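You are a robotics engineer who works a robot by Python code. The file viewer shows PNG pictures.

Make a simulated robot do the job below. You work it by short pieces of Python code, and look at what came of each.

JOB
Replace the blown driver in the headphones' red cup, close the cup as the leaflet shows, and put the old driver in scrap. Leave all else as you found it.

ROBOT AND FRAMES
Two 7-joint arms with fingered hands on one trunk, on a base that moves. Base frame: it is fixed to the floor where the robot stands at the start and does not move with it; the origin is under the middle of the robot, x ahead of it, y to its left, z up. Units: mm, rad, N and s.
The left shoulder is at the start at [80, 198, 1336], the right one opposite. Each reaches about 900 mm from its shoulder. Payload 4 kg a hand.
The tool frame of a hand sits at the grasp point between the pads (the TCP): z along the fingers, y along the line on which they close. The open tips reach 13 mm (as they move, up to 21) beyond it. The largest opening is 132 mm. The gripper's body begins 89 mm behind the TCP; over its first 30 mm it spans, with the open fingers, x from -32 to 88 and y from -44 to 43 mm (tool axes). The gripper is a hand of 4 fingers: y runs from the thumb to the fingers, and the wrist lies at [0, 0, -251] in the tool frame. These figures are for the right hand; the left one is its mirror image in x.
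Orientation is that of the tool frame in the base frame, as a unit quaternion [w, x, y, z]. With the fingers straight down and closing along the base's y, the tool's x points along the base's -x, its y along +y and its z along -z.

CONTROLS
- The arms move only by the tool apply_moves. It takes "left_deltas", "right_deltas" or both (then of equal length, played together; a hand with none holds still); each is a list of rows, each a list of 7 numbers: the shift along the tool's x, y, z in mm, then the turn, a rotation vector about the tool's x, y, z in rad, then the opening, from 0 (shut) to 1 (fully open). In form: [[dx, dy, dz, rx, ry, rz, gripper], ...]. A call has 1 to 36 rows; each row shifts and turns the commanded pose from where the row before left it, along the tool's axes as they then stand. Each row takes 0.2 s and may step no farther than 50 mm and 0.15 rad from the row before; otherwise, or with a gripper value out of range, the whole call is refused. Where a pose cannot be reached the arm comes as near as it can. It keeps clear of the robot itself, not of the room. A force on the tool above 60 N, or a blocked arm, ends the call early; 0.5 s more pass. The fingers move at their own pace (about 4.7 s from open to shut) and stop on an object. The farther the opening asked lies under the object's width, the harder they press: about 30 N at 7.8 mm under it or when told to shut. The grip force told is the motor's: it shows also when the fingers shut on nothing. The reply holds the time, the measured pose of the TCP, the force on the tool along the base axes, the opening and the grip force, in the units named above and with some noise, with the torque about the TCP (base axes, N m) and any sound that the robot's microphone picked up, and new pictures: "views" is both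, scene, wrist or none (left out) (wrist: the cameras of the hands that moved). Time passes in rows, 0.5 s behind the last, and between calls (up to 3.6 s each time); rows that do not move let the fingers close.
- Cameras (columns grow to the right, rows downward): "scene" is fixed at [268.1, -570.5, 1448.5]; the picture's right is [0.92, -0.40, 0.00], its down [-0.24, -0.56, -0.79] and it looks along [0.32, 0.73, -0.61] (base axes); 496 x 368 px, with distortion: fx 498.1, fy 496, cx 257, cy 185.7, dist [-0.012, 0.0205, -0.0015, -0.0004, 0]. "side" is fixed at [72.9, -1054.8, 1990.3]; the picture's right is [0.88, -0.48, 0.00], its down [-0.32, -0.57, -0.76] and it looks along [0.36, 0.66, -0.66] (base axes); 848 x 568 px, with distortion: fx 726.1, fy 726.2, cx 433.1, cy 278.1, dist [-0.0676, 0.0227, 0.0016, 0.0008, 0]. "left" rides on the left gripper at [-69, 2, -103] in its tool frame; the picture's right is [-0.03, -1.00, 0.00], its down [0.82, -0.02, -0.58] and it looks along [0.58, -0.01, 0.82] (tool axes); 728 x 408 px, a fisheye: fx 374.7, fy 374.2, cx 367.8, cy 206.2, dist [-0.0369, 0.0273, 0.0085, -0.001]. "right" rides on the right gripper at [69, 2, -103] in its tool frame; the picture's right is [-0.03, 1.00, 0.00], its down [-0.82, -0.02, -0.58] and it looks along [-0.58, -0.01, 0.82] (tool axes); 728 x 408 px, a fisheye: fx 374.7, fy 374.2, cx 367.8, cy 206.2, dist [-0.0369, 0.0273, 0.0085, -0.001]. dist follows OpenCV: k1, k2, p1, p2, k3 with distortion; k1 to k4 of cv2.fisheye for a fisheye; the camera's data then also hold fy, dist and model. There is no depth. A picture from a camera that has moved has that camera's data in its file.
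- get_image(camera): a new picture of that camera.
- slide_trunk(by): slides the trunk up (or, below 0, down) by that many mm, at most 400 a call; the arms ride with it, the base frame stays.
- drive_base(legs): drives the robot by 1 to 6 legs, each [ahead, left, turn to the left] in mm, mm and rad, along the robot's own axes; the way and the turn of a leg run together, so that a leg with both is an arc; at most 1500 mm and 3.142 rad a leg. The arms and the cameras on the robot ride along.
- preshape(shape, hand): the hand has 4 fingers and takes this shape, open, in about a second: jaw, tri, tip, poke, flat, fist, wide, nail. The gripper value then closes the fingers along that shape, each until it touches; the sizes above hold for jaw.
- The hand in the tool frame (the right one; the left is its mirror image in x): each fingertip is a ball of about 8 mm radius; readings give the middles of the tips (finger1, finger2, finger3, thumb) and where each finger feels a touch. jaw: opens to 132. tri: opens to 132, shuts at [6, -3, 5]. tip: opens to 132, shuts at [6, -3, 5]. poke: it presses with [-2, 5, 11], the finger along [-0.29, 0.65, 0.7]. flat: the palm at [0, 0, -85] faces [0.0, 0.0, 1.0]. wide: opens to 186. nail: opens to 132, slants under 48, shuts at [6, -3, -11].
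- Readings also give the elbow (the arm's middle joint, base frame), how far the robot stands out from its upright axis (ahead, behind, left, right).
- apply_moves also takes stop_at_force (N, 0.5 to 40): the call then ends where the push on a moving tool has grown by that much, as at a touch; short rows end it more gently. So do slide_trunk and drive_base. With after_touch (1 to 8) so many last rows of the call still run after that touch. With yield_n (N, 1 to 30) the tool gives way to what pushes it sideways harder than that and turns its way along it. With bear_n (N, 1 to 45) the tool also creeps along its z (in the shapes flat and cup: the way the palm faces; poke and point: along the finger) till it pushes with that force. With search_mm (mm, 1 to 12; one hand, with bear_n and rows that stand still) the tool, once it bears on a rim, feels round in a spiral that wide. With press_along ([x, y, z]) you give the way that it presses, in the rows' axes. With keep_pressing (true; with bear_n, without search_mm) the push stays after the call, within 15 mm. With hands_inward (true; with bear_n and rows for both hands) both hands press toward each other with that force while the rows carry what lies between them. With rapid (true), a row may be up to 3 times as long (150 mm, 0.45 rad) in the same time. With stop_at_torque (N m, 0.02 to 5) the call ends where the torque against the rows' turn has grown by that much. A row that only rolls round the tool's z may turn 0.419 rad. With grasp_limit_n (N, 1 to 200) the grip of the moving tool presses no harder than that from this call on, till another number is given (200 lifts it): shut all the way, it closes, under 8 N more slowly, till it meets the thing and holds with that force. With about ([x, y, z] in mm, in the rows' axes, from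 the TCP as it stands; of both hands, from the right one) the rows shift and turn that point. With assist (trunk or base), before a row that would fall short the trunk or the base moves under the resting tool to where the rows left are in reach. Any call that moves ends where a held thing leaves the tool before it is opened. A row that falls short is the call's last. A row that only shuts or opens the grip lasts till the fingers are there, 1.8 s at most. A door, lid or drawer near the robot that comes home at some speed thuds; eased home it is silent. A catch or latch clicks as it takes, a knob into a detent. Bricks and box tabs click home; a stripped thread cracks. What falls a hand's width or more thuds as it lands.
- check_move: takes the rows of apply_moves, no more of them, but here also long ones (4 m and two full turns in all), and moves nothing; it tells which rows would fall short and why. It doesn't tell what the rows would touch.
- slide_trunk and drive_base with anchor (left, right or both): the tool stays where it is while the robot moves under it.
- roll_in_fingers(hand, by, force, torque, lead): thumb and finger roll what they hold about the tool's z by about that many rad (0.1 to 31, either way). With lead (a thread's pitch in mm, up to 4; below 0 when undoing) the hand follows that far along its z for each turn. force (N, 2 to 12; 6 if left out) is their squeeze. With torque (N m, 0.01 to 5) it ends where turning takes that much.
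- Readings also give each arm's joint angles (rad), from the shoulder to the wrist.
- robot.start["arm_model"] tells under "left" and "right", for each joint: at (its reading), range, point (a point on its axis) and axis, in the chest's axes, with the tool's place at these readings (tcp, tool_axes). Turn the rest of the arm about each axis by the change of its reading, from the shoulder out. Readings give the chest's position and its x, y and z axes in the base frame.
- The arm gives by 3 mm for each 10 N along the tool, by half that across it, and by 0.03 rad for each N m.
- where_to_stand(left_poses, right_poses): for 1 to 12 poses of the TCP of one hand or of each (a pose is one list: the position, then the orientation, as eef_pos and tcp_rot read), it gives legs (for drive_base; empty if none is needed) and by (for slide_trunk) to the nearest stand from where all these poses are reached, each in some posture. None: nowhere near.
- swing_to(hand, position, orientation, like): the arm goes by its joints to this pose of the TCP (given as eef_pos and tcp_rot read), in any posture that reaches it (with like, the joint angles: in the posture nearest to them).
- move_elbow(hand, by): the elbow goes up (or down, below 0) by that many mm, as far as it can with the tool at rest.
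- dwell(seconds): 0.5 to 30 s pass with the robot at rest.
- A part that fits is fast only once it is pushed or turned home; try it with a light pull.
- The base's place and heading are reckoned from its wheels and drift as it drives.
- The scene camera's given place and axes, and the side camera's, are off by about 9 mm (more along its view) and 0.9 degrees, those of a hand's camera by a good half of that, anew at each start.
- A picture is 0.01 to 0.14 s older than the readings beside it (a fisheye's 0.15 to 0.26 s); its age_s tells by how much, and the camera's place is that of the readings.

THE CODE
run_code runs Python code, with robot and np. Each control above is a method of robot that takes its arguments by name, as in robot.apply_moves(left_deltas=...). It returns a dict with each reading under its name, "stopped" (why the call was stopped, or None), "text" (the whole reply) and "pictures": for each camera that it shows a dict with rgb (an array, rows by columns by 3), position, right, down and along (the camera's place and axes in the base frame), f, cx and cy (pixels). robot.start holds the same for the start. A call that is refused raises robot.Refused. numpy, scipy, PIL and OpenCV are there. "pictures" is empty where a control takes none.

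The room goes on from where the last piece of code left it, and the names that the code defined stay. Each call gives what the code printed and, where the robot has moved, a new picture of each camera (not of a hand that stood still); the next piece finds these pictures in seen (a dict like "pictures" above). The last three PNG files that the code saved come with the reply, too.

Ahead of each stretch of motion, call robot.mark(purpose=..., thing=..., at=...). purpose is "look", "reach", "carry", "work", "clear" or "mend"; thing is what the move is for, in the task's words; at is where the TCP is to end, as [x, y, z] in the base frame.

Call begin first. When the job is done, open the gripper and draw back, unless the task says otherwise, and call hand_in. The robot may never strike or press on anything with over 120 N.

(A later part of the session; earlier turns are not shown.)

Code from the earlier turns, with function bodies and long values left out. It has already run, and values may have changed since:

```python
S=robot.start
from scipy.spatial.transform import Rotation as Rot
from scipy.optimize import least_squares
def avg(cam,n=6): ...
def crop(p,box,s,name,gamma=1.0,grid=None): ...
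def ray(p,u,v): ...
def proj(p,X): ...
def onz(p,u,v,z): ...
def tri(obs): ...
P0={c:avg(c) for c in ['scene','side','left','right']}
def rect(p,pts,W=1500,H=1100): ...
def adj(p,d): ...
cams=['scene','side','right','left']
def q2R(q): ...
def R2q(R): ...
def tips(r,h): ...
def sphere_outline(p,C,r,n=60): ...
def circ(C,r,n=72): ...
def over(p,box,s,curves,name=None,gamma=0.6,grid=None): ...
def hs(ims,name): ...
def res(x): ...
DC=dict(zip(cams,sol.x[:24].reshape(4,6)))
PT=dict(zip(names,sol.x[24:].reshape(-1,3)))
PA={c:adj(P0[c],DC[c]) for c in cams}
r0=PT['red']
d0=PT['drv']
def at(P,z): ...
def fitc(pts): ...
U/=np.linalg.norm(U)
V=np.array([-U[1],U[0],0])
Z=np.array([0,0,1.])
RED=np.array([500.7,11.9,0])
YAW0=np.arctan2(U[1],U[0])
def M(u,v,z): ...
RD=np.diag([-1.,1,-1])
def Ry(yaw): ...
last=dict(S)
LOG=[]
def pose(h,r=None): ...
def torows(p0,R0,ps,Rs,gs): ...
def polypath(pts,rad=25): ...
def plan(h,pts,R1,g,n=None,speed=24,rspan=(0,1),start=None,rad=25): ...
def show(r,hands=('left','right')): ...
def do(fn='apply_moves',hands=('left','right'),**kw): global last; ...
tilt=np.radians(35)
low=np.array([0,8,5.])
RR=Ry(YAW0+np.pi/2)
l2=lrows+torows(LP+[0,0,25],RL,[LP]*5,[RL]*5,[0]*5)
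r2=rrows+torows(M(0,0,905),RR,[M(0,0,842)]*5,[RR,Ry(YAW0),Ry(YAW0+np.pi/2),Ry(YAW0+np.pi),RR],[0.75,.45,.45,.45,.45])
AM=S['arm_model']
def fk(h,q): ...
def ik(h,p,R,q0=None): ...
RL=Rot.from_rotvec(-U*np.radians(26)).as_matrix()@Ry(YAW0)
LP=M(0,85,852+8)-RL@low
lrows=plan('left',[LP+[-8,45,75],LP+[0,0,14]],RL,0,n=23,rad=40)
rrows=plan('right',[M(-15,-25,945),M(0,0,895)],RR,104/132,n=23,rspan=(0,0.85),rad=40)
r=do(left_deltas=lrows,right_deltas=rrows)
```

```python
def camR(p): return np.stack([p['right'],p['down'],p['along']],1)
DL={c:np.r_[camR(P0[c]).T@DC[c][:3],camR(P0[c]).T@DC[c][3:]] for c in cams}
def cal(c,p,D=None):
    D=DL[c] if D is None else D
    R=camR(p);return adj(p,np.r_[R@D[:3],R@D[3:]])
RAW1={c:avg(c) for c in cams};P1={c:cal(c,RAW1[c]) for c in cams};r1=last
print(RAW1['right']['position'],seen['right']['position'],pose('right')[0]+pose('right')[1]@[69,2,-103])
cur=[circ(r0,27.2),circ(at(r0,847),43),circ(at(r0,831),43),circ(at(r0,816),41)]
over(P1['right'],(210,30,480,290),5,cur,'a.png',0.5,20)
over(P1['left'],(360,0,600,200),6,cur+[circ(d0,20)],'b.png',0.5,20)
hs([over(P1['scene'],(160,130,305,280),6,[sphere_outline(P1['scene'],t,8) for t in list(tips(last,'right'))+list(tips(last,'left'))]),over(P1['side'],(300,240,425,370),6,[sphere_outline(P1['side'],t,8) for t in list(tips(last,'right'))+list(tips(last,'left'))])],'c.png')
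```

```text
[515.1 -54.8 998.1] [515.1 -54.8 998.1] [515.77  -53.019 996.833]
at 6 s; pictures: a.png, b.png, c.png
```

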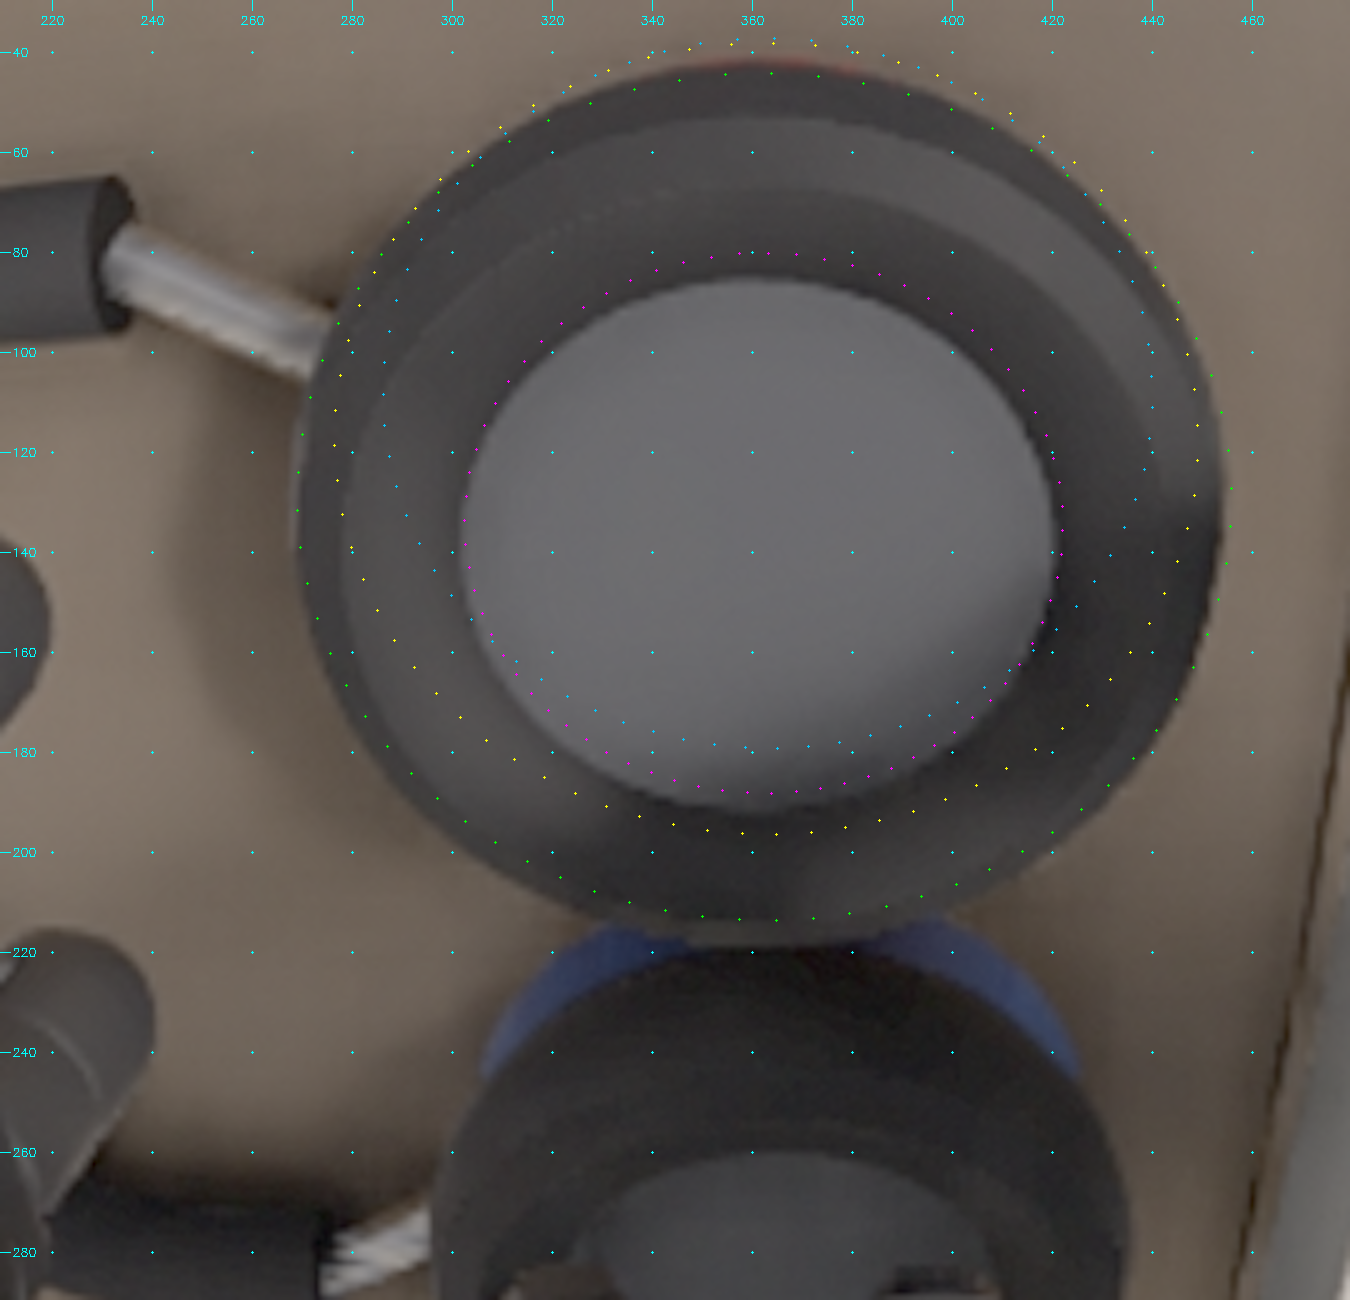

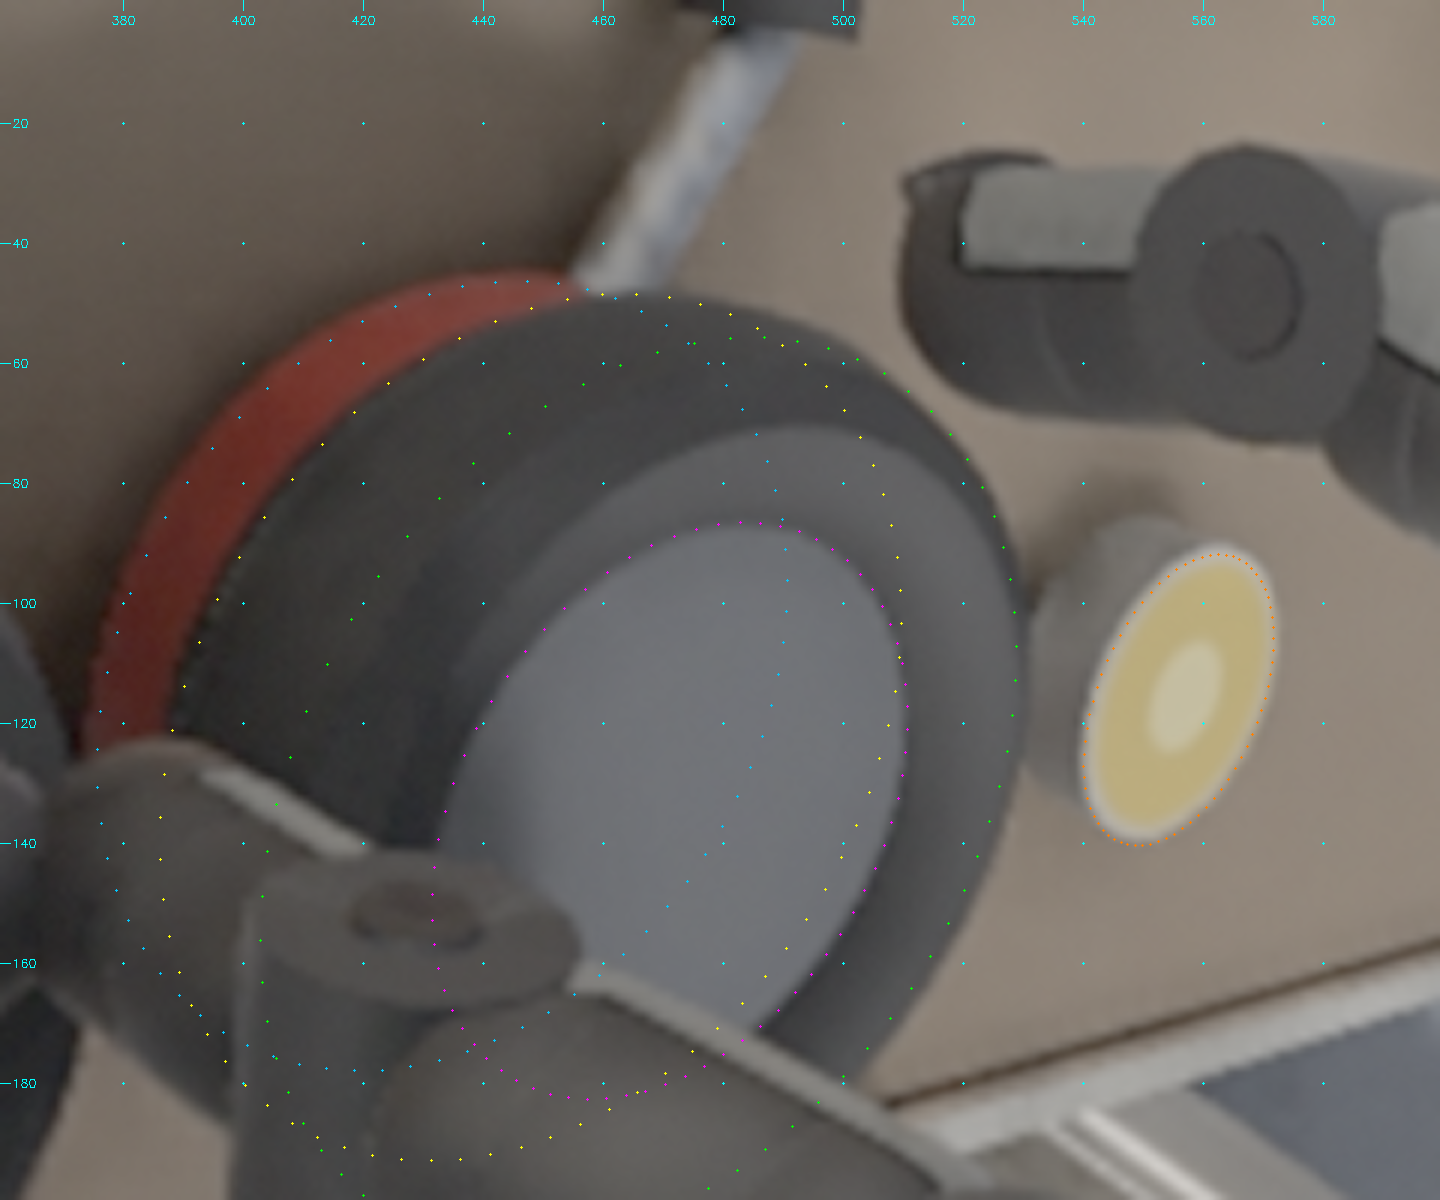

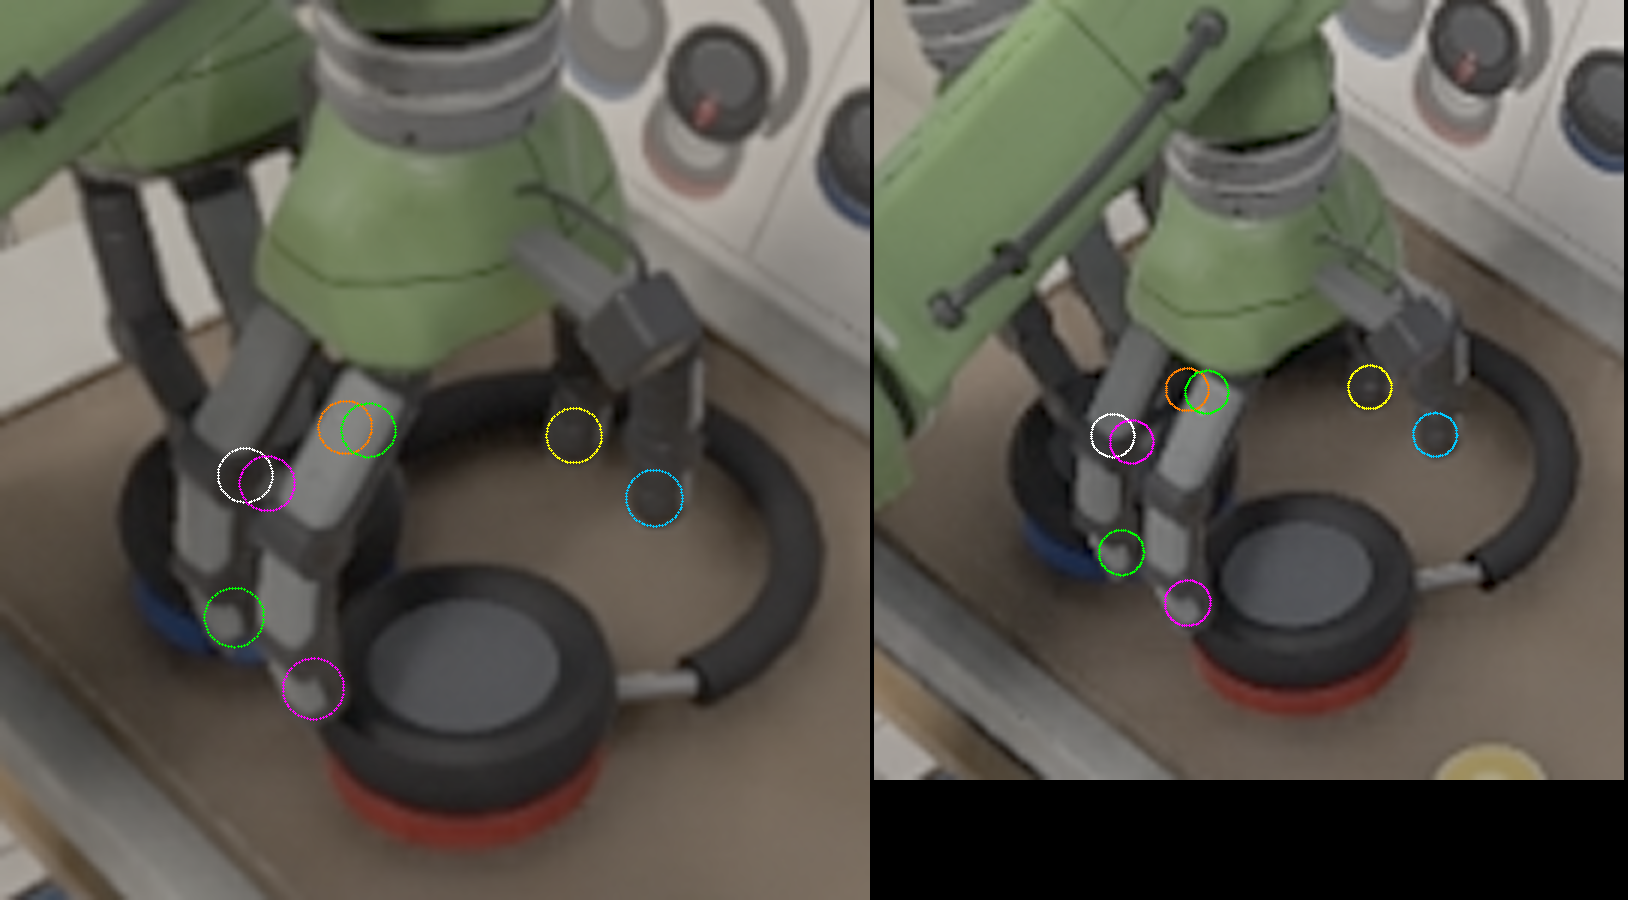

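```python
RED=np.array([500.6,13.0,0])
def vrows(h,dzs,g):
    R=pose(h)[1];return [[*map(float,R.T@[0,0,dz]),0,0,0,g] for dz in dzs]
def still(n,g): return [[0,0,0,0,0,0,g]]*n
robot.mark(purpose='work',thing='headphones (hold them down)',at=LP.tolist())
r=do(left_deltas=vrows('left',[-4,-4,-2,-2,-2,-2,-2,-2,-2],0),stop_at_force=3)
print(tips(r,'left'))
if r['stopped']:
    r=do(left_deltas=still(6,0),bear_n=22,press_along=(pose('left')[1].T@-Z).tolist(),keep_pressing=True)
    print(tips(r,'left'))
```

```text
t 8.1 stopped stopped in row 9 (left hand): the force on the tool changed by as much as was asked; the commanded pose now lies on the row's line, as far along as the tool got
  left [481.4, 88.0, 865.6] yaw 16.6 z [ 0.124 -0.419 -0.899] F [0.6, -0.5, 0.4] T [0.0, 0.0, 0.01] w 1.5 gf 3.0
  right [498.5, 14.3, 894.1] yaw 106.6 z [ 0.001  0.004 -1.   ] F [0.1, 0.1, 0.3] T [-0.02, 0.0, -0.01] w 101.8 gf 0.1
   {"left joints allow a turn about the tool's z of": [1.047, -4.887], 'stopped in row 9 (left hand)': "the force on the tool changed by as much as was asked; the commanded pose now lies on the row's line, as far along as the tool got"}
[[497.076  96.996 859.905]
 [462.537  85.794 859.795]
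 [467.038  75.282 863.871]
 [501.12   85.218 864.731]]
t 9.8 stopped None
  left [479.9, 90.8, 860.1] yaw 16.7 z [ 0.136 -0.421 -0.897] F [-4.7, 5.3, 20.8] T [0.03, -0.01, 0.0] w 5.3 gf 2.9
  right [496.2, 13.9, 894.2] yaw 106.6 z [ 0.002  0.006 -1.   ] F [0.1, -0.5, -0.3] T [-0.02, 0.01, 0.0] w 101.8 gf 0.0
   {'left_mean force': [-3.21, 3.37, 16.22], 'left_still pressing with': 22, 'left_touch': [[-21.5, 3.9, 7.0], [22.2, 0.4, 7.4], None, None], 'right_mean force': [0.02, 0.21, 0.09], "left joints allow a turn about the tool's z of": [1.047, -4.887]}
[[496.928  97.773 858.961]
 [462.511  87.238 858.133]
 [466.391  74.573 859.538]
 [499.913  85.629 861.212]]
at 10 s; pictures: scene, left, side
```

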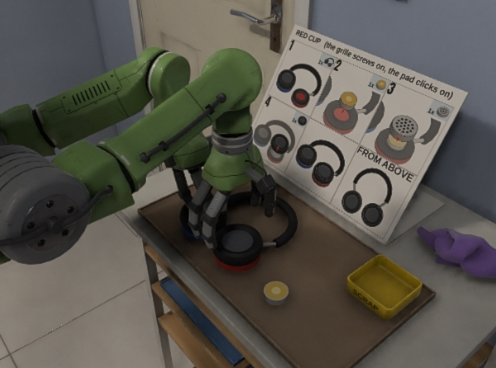

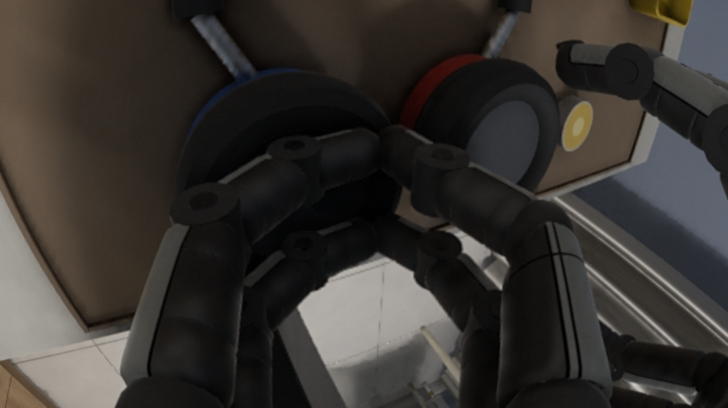

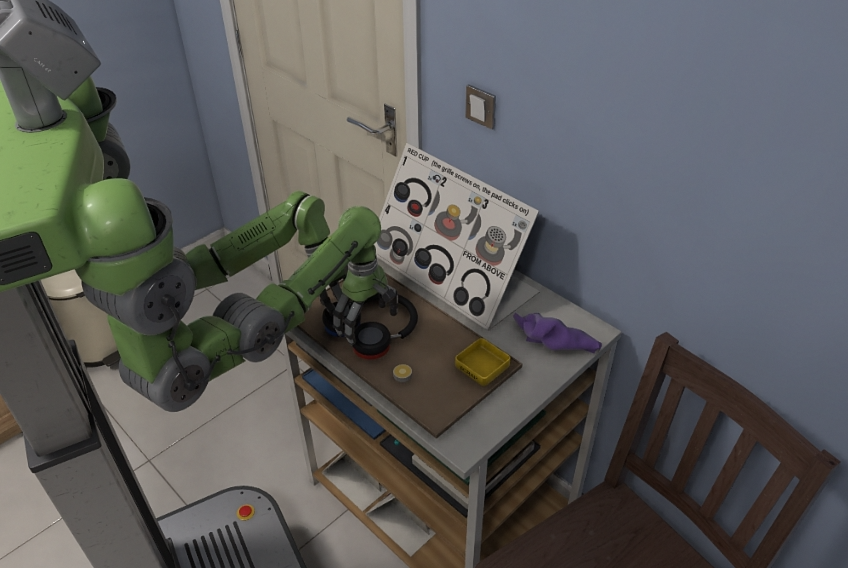

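```python
robot.mark(purpose='reach',thing="red cup's pad",at=M(0,0,843).tolist())
r=do(right_deltas=plan('right',[M(0,0,880),M(0,0,843)],RR,104/132,n=7))
print(M(0,0,843),r['chest position'],r['chest axes'])
P2={c:cal(c,avg(c,3)) for c in ['right','left']}
cur=[circ(at(RED,847.4),27.2),circ(at(RED,847),43),circ(at(RED,831),43),circ(at(pose('right')[0],847.4),27.2)]
over(P2['right'],(150,40,590,330),3,cur,'a.png',0.5,20)
over(P2['left'],(360,0,660,240),4,cur[:3]+[circ(d0,20)],'b.png',0.5,20)
```

```text
t 11.7 stopped None
  left [480.2, 90.6, 860.5] yaw 16.7 z [ 0.138 -0.421 -0.897] F [-4.3, 3.9, 20.6] T [-0.03, -0.06, 0.09] w 8.8 gf 3.4
  right [500.9, 11.1, 843.3] yaw 106.6 z [ 0.002  0.006 -1.   ] F [0.3, 0.2, -0.4] T [-0.02, -0.04, 0.02] w 101.8 gf 0.0
   {'left_still pressing with': 22, 'left_touch': [[-21.6, 4.3, 5.8], [21.5, 0.3, 6.0], [19.8, -7.7, 10.7], None], "right joints allow a turn about the tool's z of": [3.665, -2.618]}
[500.6  13.  843. ] [-1.3, 0.2, 1337.4] [[1.0, 0.0, 0.0008], [0.0, 1.0, -0.0006], [-0.0008, 0.0006, 1.0]]
at 12 s; pictures: scene, right, left, side, a.png, b.png
```

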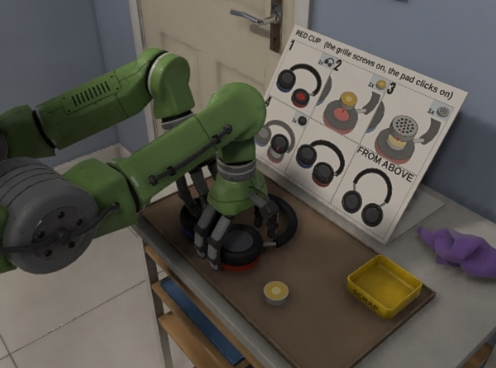

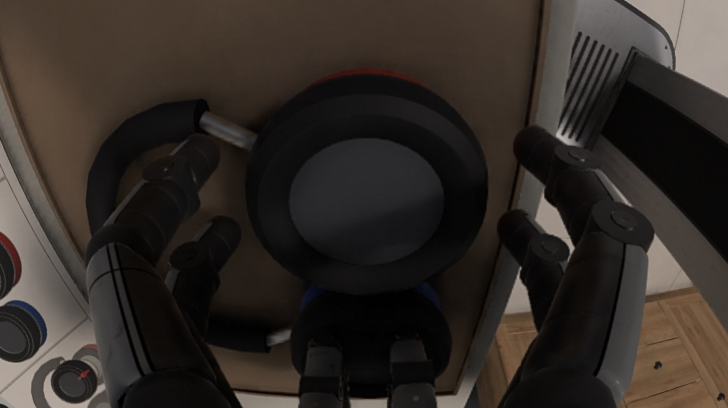

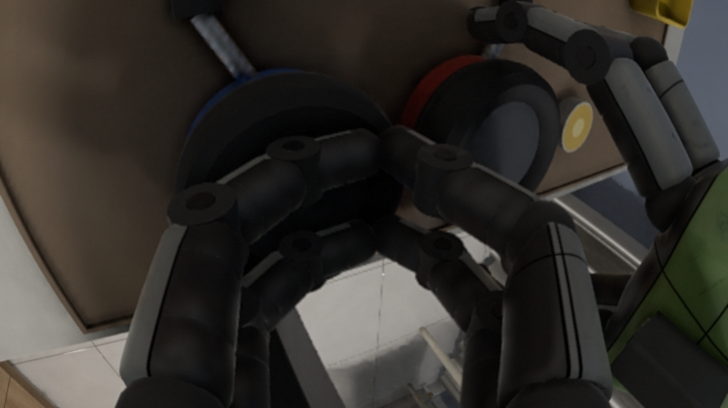

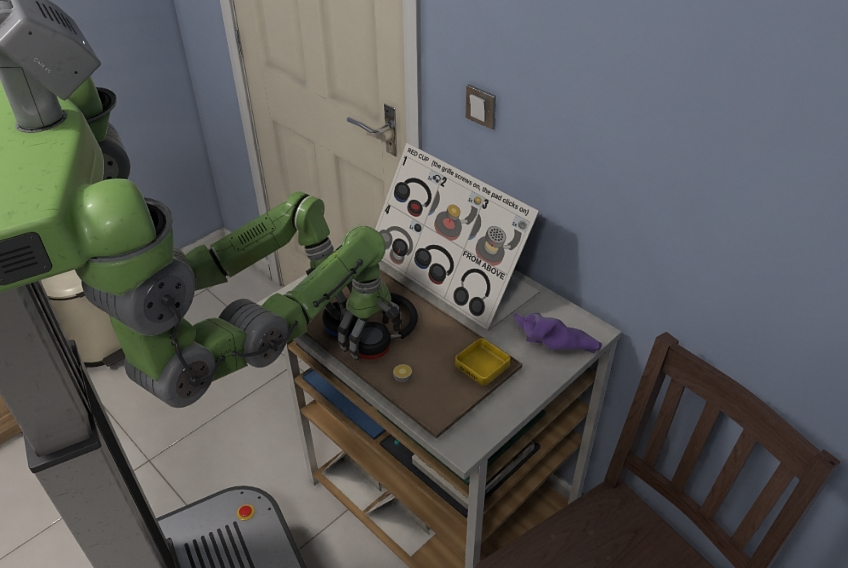

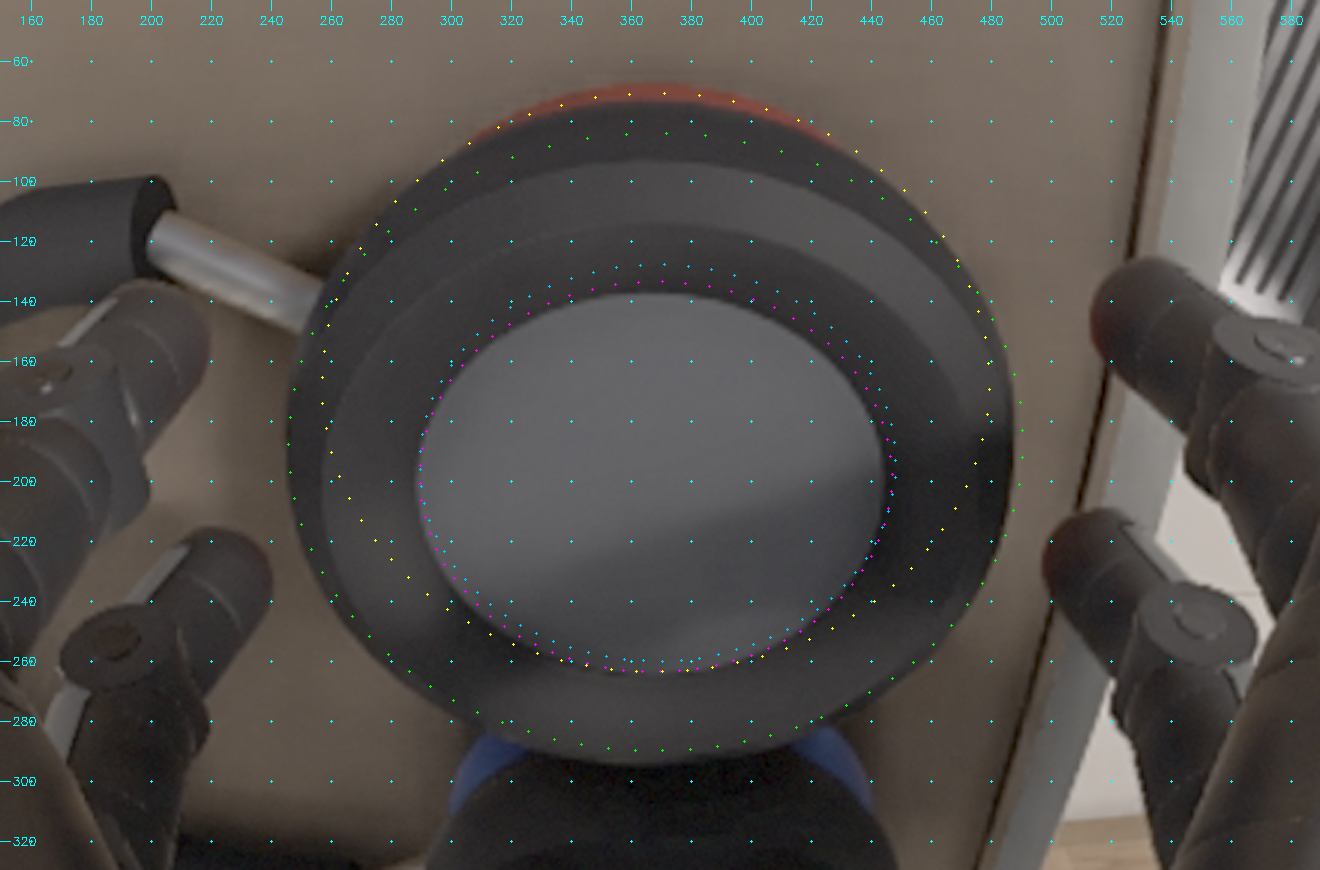

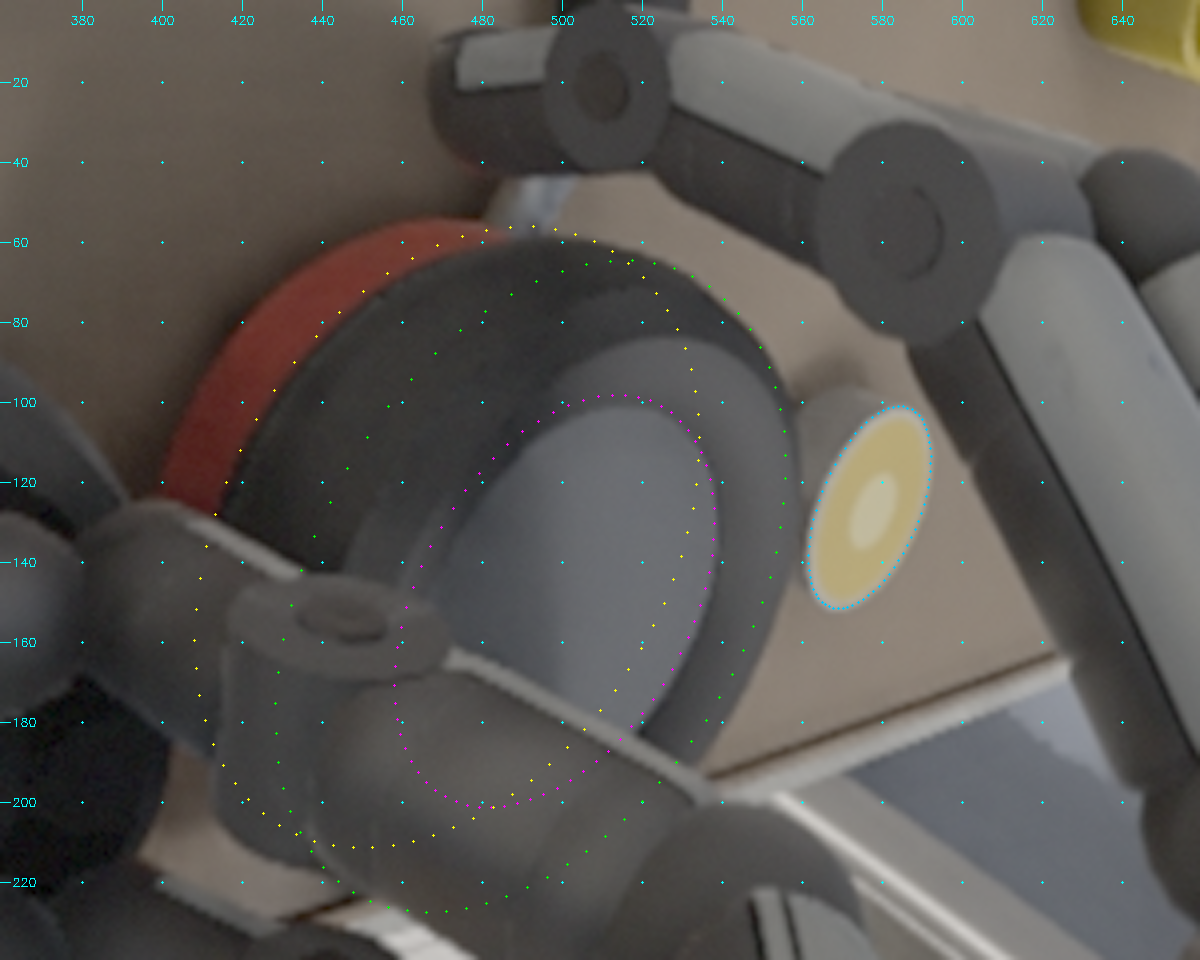

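```python
def brows(h,ds,g):
    R=pose(h)[1];return [[*map(float,R.T@np.array(d,float)),0,0,0,g] for d in ds]
robot.mark(purpose='reach',thing="red cup's pad",at=M(0,0.5,843).tolist())
r=do(right_deltas=brows('right',[V*1.5,V*1.3],0.45)+still(5,0.45),grasp_limit_n=25)
print(r['right_fingertips'])
```

```text
t 13.5 stopped None
  left [480.2, 90.7, 860.6] yaw 16.7 z [ 0.136 -0.421 -0.897] F [-4.5, 4.0, 20.9] T [-0.03, -0.02, 0.03] w 9.2 gf 2.9
  right [499.8, 14.6, 844.0] yaw 106.4 z [ 0.001 -0.006 -1.   ] F [-1.5, -2.2, 0.1] T [-0.01, -0.03, -0.01] w 72.8 gf 24.9
   {'left_mean force': [-3.95, 4.01, 20.67], 'left_still pressing with': 22, 'left_touch': [[-22.6, 3.8, 6.6], [22.4, 1.3, 6.7], None, None], 'right_mean force': [-1.32, -1.57, 0.18], 'right_touch': [[17.2, 39.5, 4.1], [-17.1, 37.2, 5.0], [-16.3, -40.4, 5.5], [17.4, -41.0, 5.7]], "right joints allow a turn about the tool's z of": [3.665, -2.618]}
[[18.2, 43.1, 5.1], [-18.0, 42.2, 4.2], [-18.2, -44.9, 4.7], [19.5, -45.0, 6.0]]
at 14 s; pictures: scene, right, side
```

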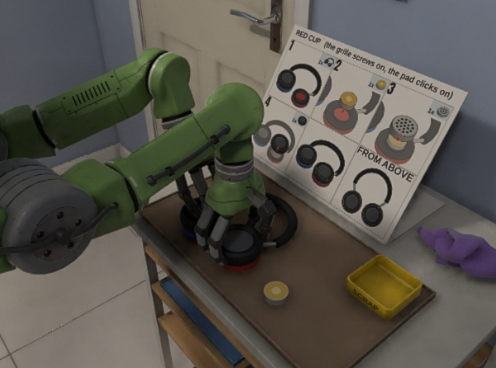

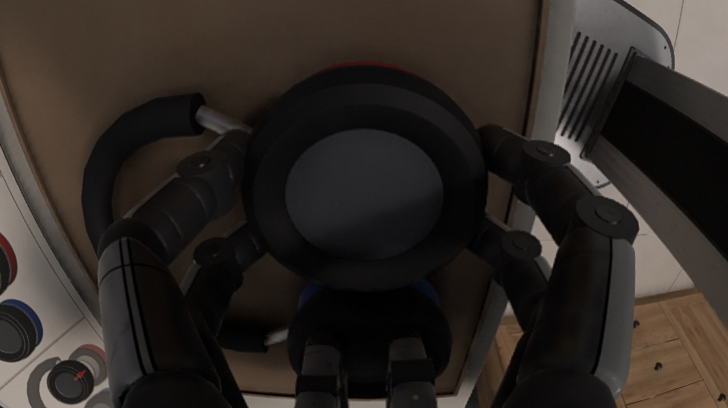

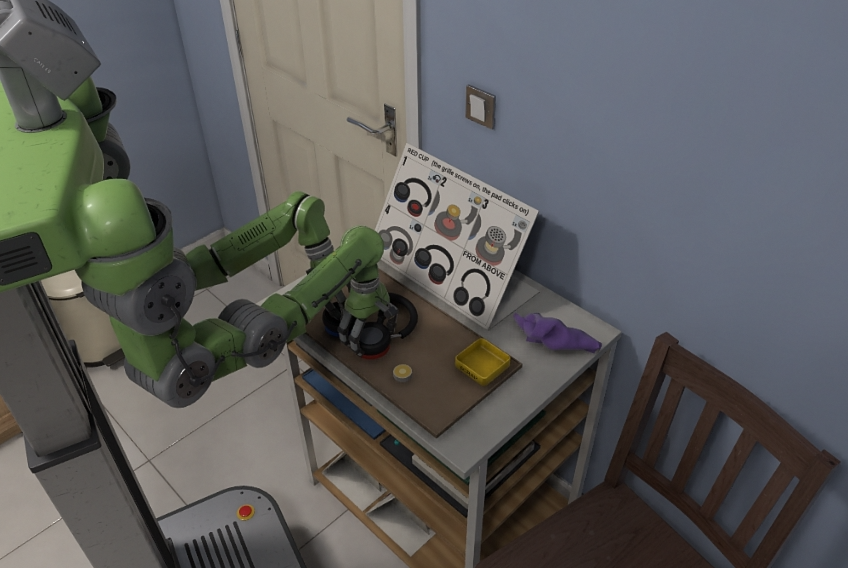

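```python
PADGRIP=last;P3={c:cal(c,avg(c,4)) for c in cams}
robot.mark(purpose='work',thing="red cup's pad (pull it off)",at=(pose('right')[0]+[0,0,12]).tolist())
r=do(right_deltas=vrows('right',[1.5]*8,0.45),stop_at_force=22)
print(r['right_fingertips'])
P4={c:cal(c,avg(c,4)) for c in cams}
hs([crop(P3['left'],(360,0,660,240),2.6,None,.5,20),crop(P4['left'],(360,0,660,240),2.6,None,.5,20)],'a.png')
hs([crop(P3['scene'],(170,180,310,290),5.5,None,.5,20),crop(P4['scene'],(170,180,310,290),5.5,None,.5,20)],'b.png')
```

```text
t 19.3 stopped None
  left [480.4, 90.6, 860.4] yaw 16.6 z [ 0.132 -0.423 -0.896] F [-4.0, 2.5, 19.8] T [-0.03, 0.06, 0.0] w 9.4 gf 2.9
  right [501.4, 13.8, 856.1] yaw 106.4 z [-0.001 -0.004 -1.   ] F [0.2, 0.5, -0.2] T [0.02, 0.02, -0.01] w 72.8 gf 24.9
   {'left_still pressing with': 22, 'left_touch': [[-22.4, 5.2, 5.4], [22.3, 1.0, 6.8], None, None], 'right_touch': [[17.7, 38.7, 5.5], [-16.9, 37.6, 5.5], [-16.7, -40.2, 5.3], [18.3, -41.5, 5.4]], "right joints allow a turn about the tool's z of": [3.665, -2.618], 'heard': 'pop'}
[[18.2, 43.1, 5.1], [-18.0, 42.2, 4.2], [-18.1, -45.0, 4.1], [18.9, -45.6, 6.0]]
at 20 s; pictures: scene, right, side, a.png, b.png
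```

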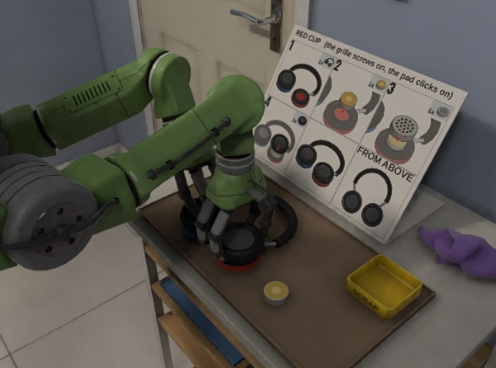

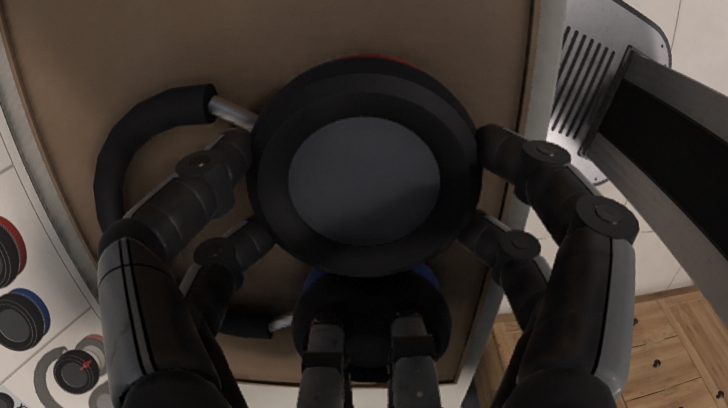

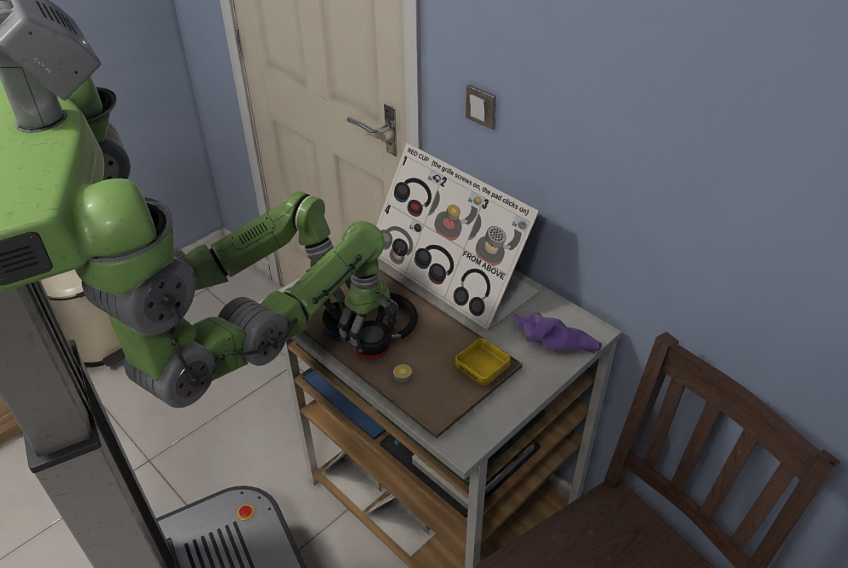

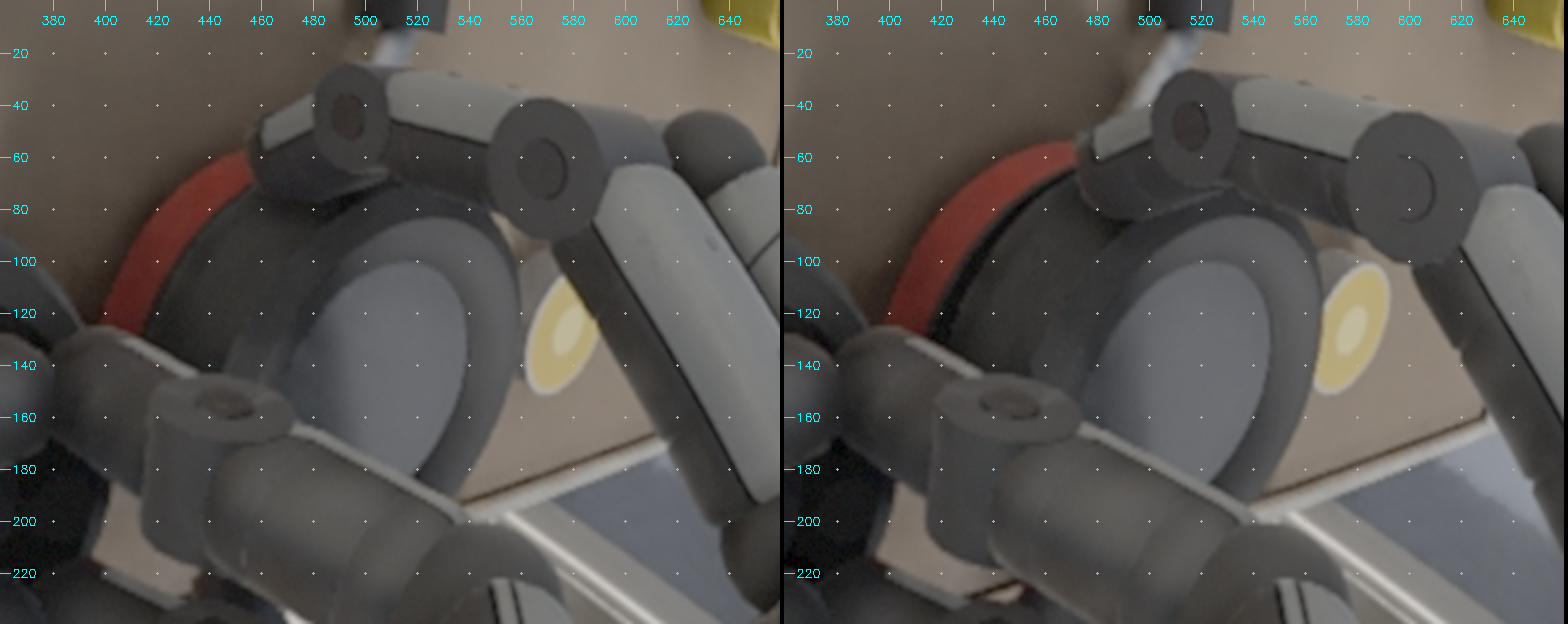

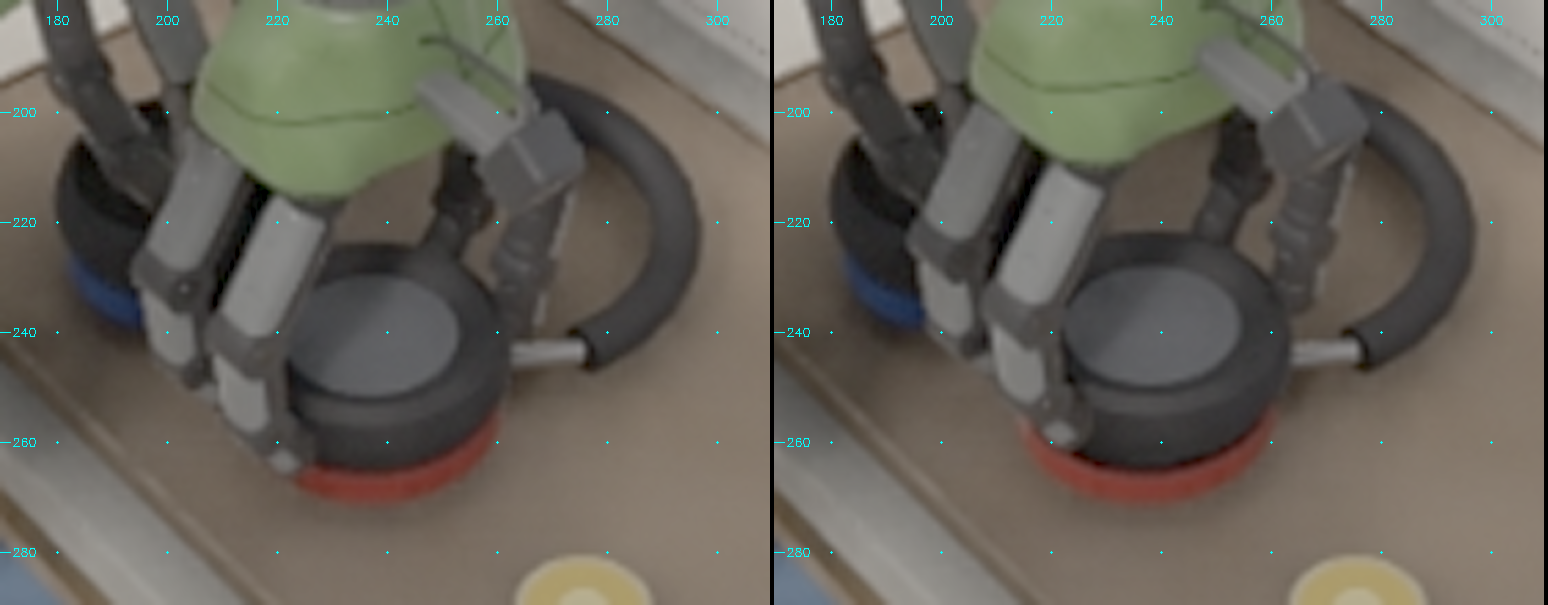

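```python
from scipy.ndimage import map_coordinates, gaussian_filter
def edges(p,C,r,w=5,a0=0,a1=360,n=90,sign=0,chan=None,minq=1.0):
    im=p['rgb'].astype(np.float32);g=im.mean(2) if chan is None else im@np.array(chan,np.float32)
    g=gaussian_filter(g,0.6);out=[]
    for a in np.radians(np.linspace(a0,a1,n,endpoint=False)):
        e=np.array([np.cos(a),np.sin(a),0]);q=proj(p,[C+r*e,C+r*e+0.3*np.array([-e[1],e[0],0]),C+(r+.3)*e])
        t=q[1]-q[0];nn=np.array([t[1],-t[0]]);nn/=np.linalg.norm(nn)
        if nn@(q[2]-q[0])<0:nn=-nn
        s=np.arange(-w,w+.01,.1);uv=q[0]+np.outer(s,nn)
        if uv.min()<1 or uv[:,0].max()>g.shape[1]-2 or uv[:,1].max()>g.shape[0]-2: continue
        d=map_coordinates(g,(uv+.5*nn)[:,::-1].T,order=1)-map_coordinates(g,(uv-.5*nn)[:,::-1].T,order=1)
        d=np.abs(d) if sign==0 else d*sign
        i=np.argmax(d)
        if 0<i<len(s)-1 and d[i]>minq: out.append(uv[i])
    return np.array(out)
def fitcirc(p,C,r,free='xyz',its=3,**kw):
    C=np.array(C,float);w=kw.pop('w',6)
    for it in range(its):
        E=edges(p,C,r,w=w if it==0 else 3,**kw);rs=np.array([ray(p,*e)[1] for e in E]);o=p['position']
        def unpack(x):
            v=dict(zip('xyzr',[*C,r]));v.update(zip(free,x));return np.array([v['x'],v['y'],v['z']]),v['r']
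        def f(x):
            c,rr=unpack(x);P=o+rs*((c[2]-o[2])/rs[:,2:3]);return np.linalg.norm(P[:,:2]-c[:2],axis=1)-rr
        v=dict(zip('xyzr',[*C,r]));s=least_squares(f,[v[k] for k in free],loss='cauchy',f_scale=0.3);C,r=unpack(s.x)
    return C,r,float(np.median(np.abs(s.fun))),len(E)
def intool(c,p,X):
    # point in the tool frame, by way of the picture's own (uncorrected-pose independent) camera frame
    return CT[c][0]+CT[c][1]@(camR(p).T@(X-p['position']))
CT={c:(pose(c,S)[1].T@(PA[c]['position']-pose(c,S)[0]),pose(c,S)[1].T@camR(PA[c])) for c in ['left','right']}
print(CT['right'],pose('right',r1)[1].T@(P1['right']['position']-pose('right',r1)[0]))
for nm,P,z in [('P1',P1,847.4),('P2',P2,847.4),('P3',P3,847.4),('P4',P4,852)]:
    f=fitcirc(P['right'],at(RED,z),27.0,sign=-1);print(nm,f,intool('right',P['right'],f[0]))
```

```text
(array([  72.698,    1.757, -107.185]), array([[-0.022, -0.82 , -0.572],
       [ 1.   , -0.02 , -0.011],
       [-0.002, -0.573,  0.82 ]])) [  73.41     1.999 -108.061]
P1 (array([500.725,  14.35 , 847.186]), 27.0, 0.0914713341374469, 90) [ 0.231 -2.75  47.887]
P2 (array([500.841,  14.537, 846.656]), 27.0, 0.09764434113423093, 90) [-2.153 -0.228 -1.163]
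P3 (array([501.612,  12.835, 846.812]), 27.0, 0.08845977090860835, 86) [ 1.139 -0.936 -2.057]
P4 (array([503.822,  13.402, 850.101]), 27.0, 0.08072143294568512, 90) [ 2.357 -1.037  5.171]
at 20 s; pictures: none, as the robot has not moved
```

```python
PADPARK=M(108,-103,0)
robot.mark(purpose='carry',thing="red cup's pad (set it aside)",at=at(PADPARK,828).tolist())
p=pose('right')[0]
r=do(right_deltas=plan('right',[at(p,892),at(PADPARK,885),at(PADPARK,838)],RR,0.45,n=17,rad=20))
if not r['stopped']:
    r=do(right_deltas=vrows('right',[-3,-2,-2,-2,-2,-2,-2,-2],0.45),stop_at_force=2.5)
P5={c:cal(c,avg(c,4)) for c in cams}
crop(P5['left'],(360,0,660,240),5,'a.png',.6,20)
hs([crop(P5['scene'],(200,200,380,310),5,None,.6,20),crop(P5['side'],(340,300,480,390),6,None,.6,20)],'b.png')
```

```text
t 24.1 stopped None
  left [480.5, 90.5, 860.4] yaw 16.6 z [ 0.132 -0.423 -0.896] F [-4.5, 3.1, 21.4] T [-0.05, 0.05, 0.0] w 8.0 gf 2.9
  right [633.5, -53.9, 836.4] yaw 106.4 z [-0.003  0.002 -1.   ] F [0.4, -0.3, -0.8] T [0.01, 0.01, -0.02] w 72.8 gf 24.8
   {'left_still pressing with': 22, 'left_touch': [[-21.2, 3.7, 5.9], [22.6, 0.9, 7.2], None, None], 'right_touch': [[17.0, 39.5, 5.0], [-17.4, 36.8, 4.8], [-17.4, -39.3, 5.0], [17.7, -40.6, 6.2]], "right joints allow a turn about the tool's z of": [3.491, -2.443]}
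t 25.6 stopped stopped in row 4 (right hand): the force on the tool changed by as much as was asked; the commanded pose now lies on the row's line, as far along as the tool got
  left [480.5, 90.5, 860.4] yaw 16.6 z [ 0.132 -0.423 -0.896] F [-4.0, 3.4, 21.6] T [-0.06, 0.1, -0.02] w 8.0 gf 3.0
  right [635.5, -54.4, 830.8] yaw 106.5 z [-0.     0.003 -1.   ] F [-0.4, -0.1, 0.3] T [-0.01, -0.01, 0.0] w 72.8 gf 25.1
   {'left_still pressing with': 22, 'left_touch': [[-22.3, 4.3, 6.4], [21.2, 1.9, 6.8], None, None], 'right_touch': [[16.7, 38.7, 5.7], [-17.7, 37.8, 4.6], [-17.3, -40.1, 5.1], [16.7, -40.6, 4.8]], "right joints allow a turn about the tool's z of": [3.491, -2.443], 'stopped in row 4 (right hand)': "the force on the tool changed by as much as was asked; the commanded pose now lies on the row's line, as far along as the tool got"}
at 26 s; pictures: scene, right, side, a.png, b.png
```

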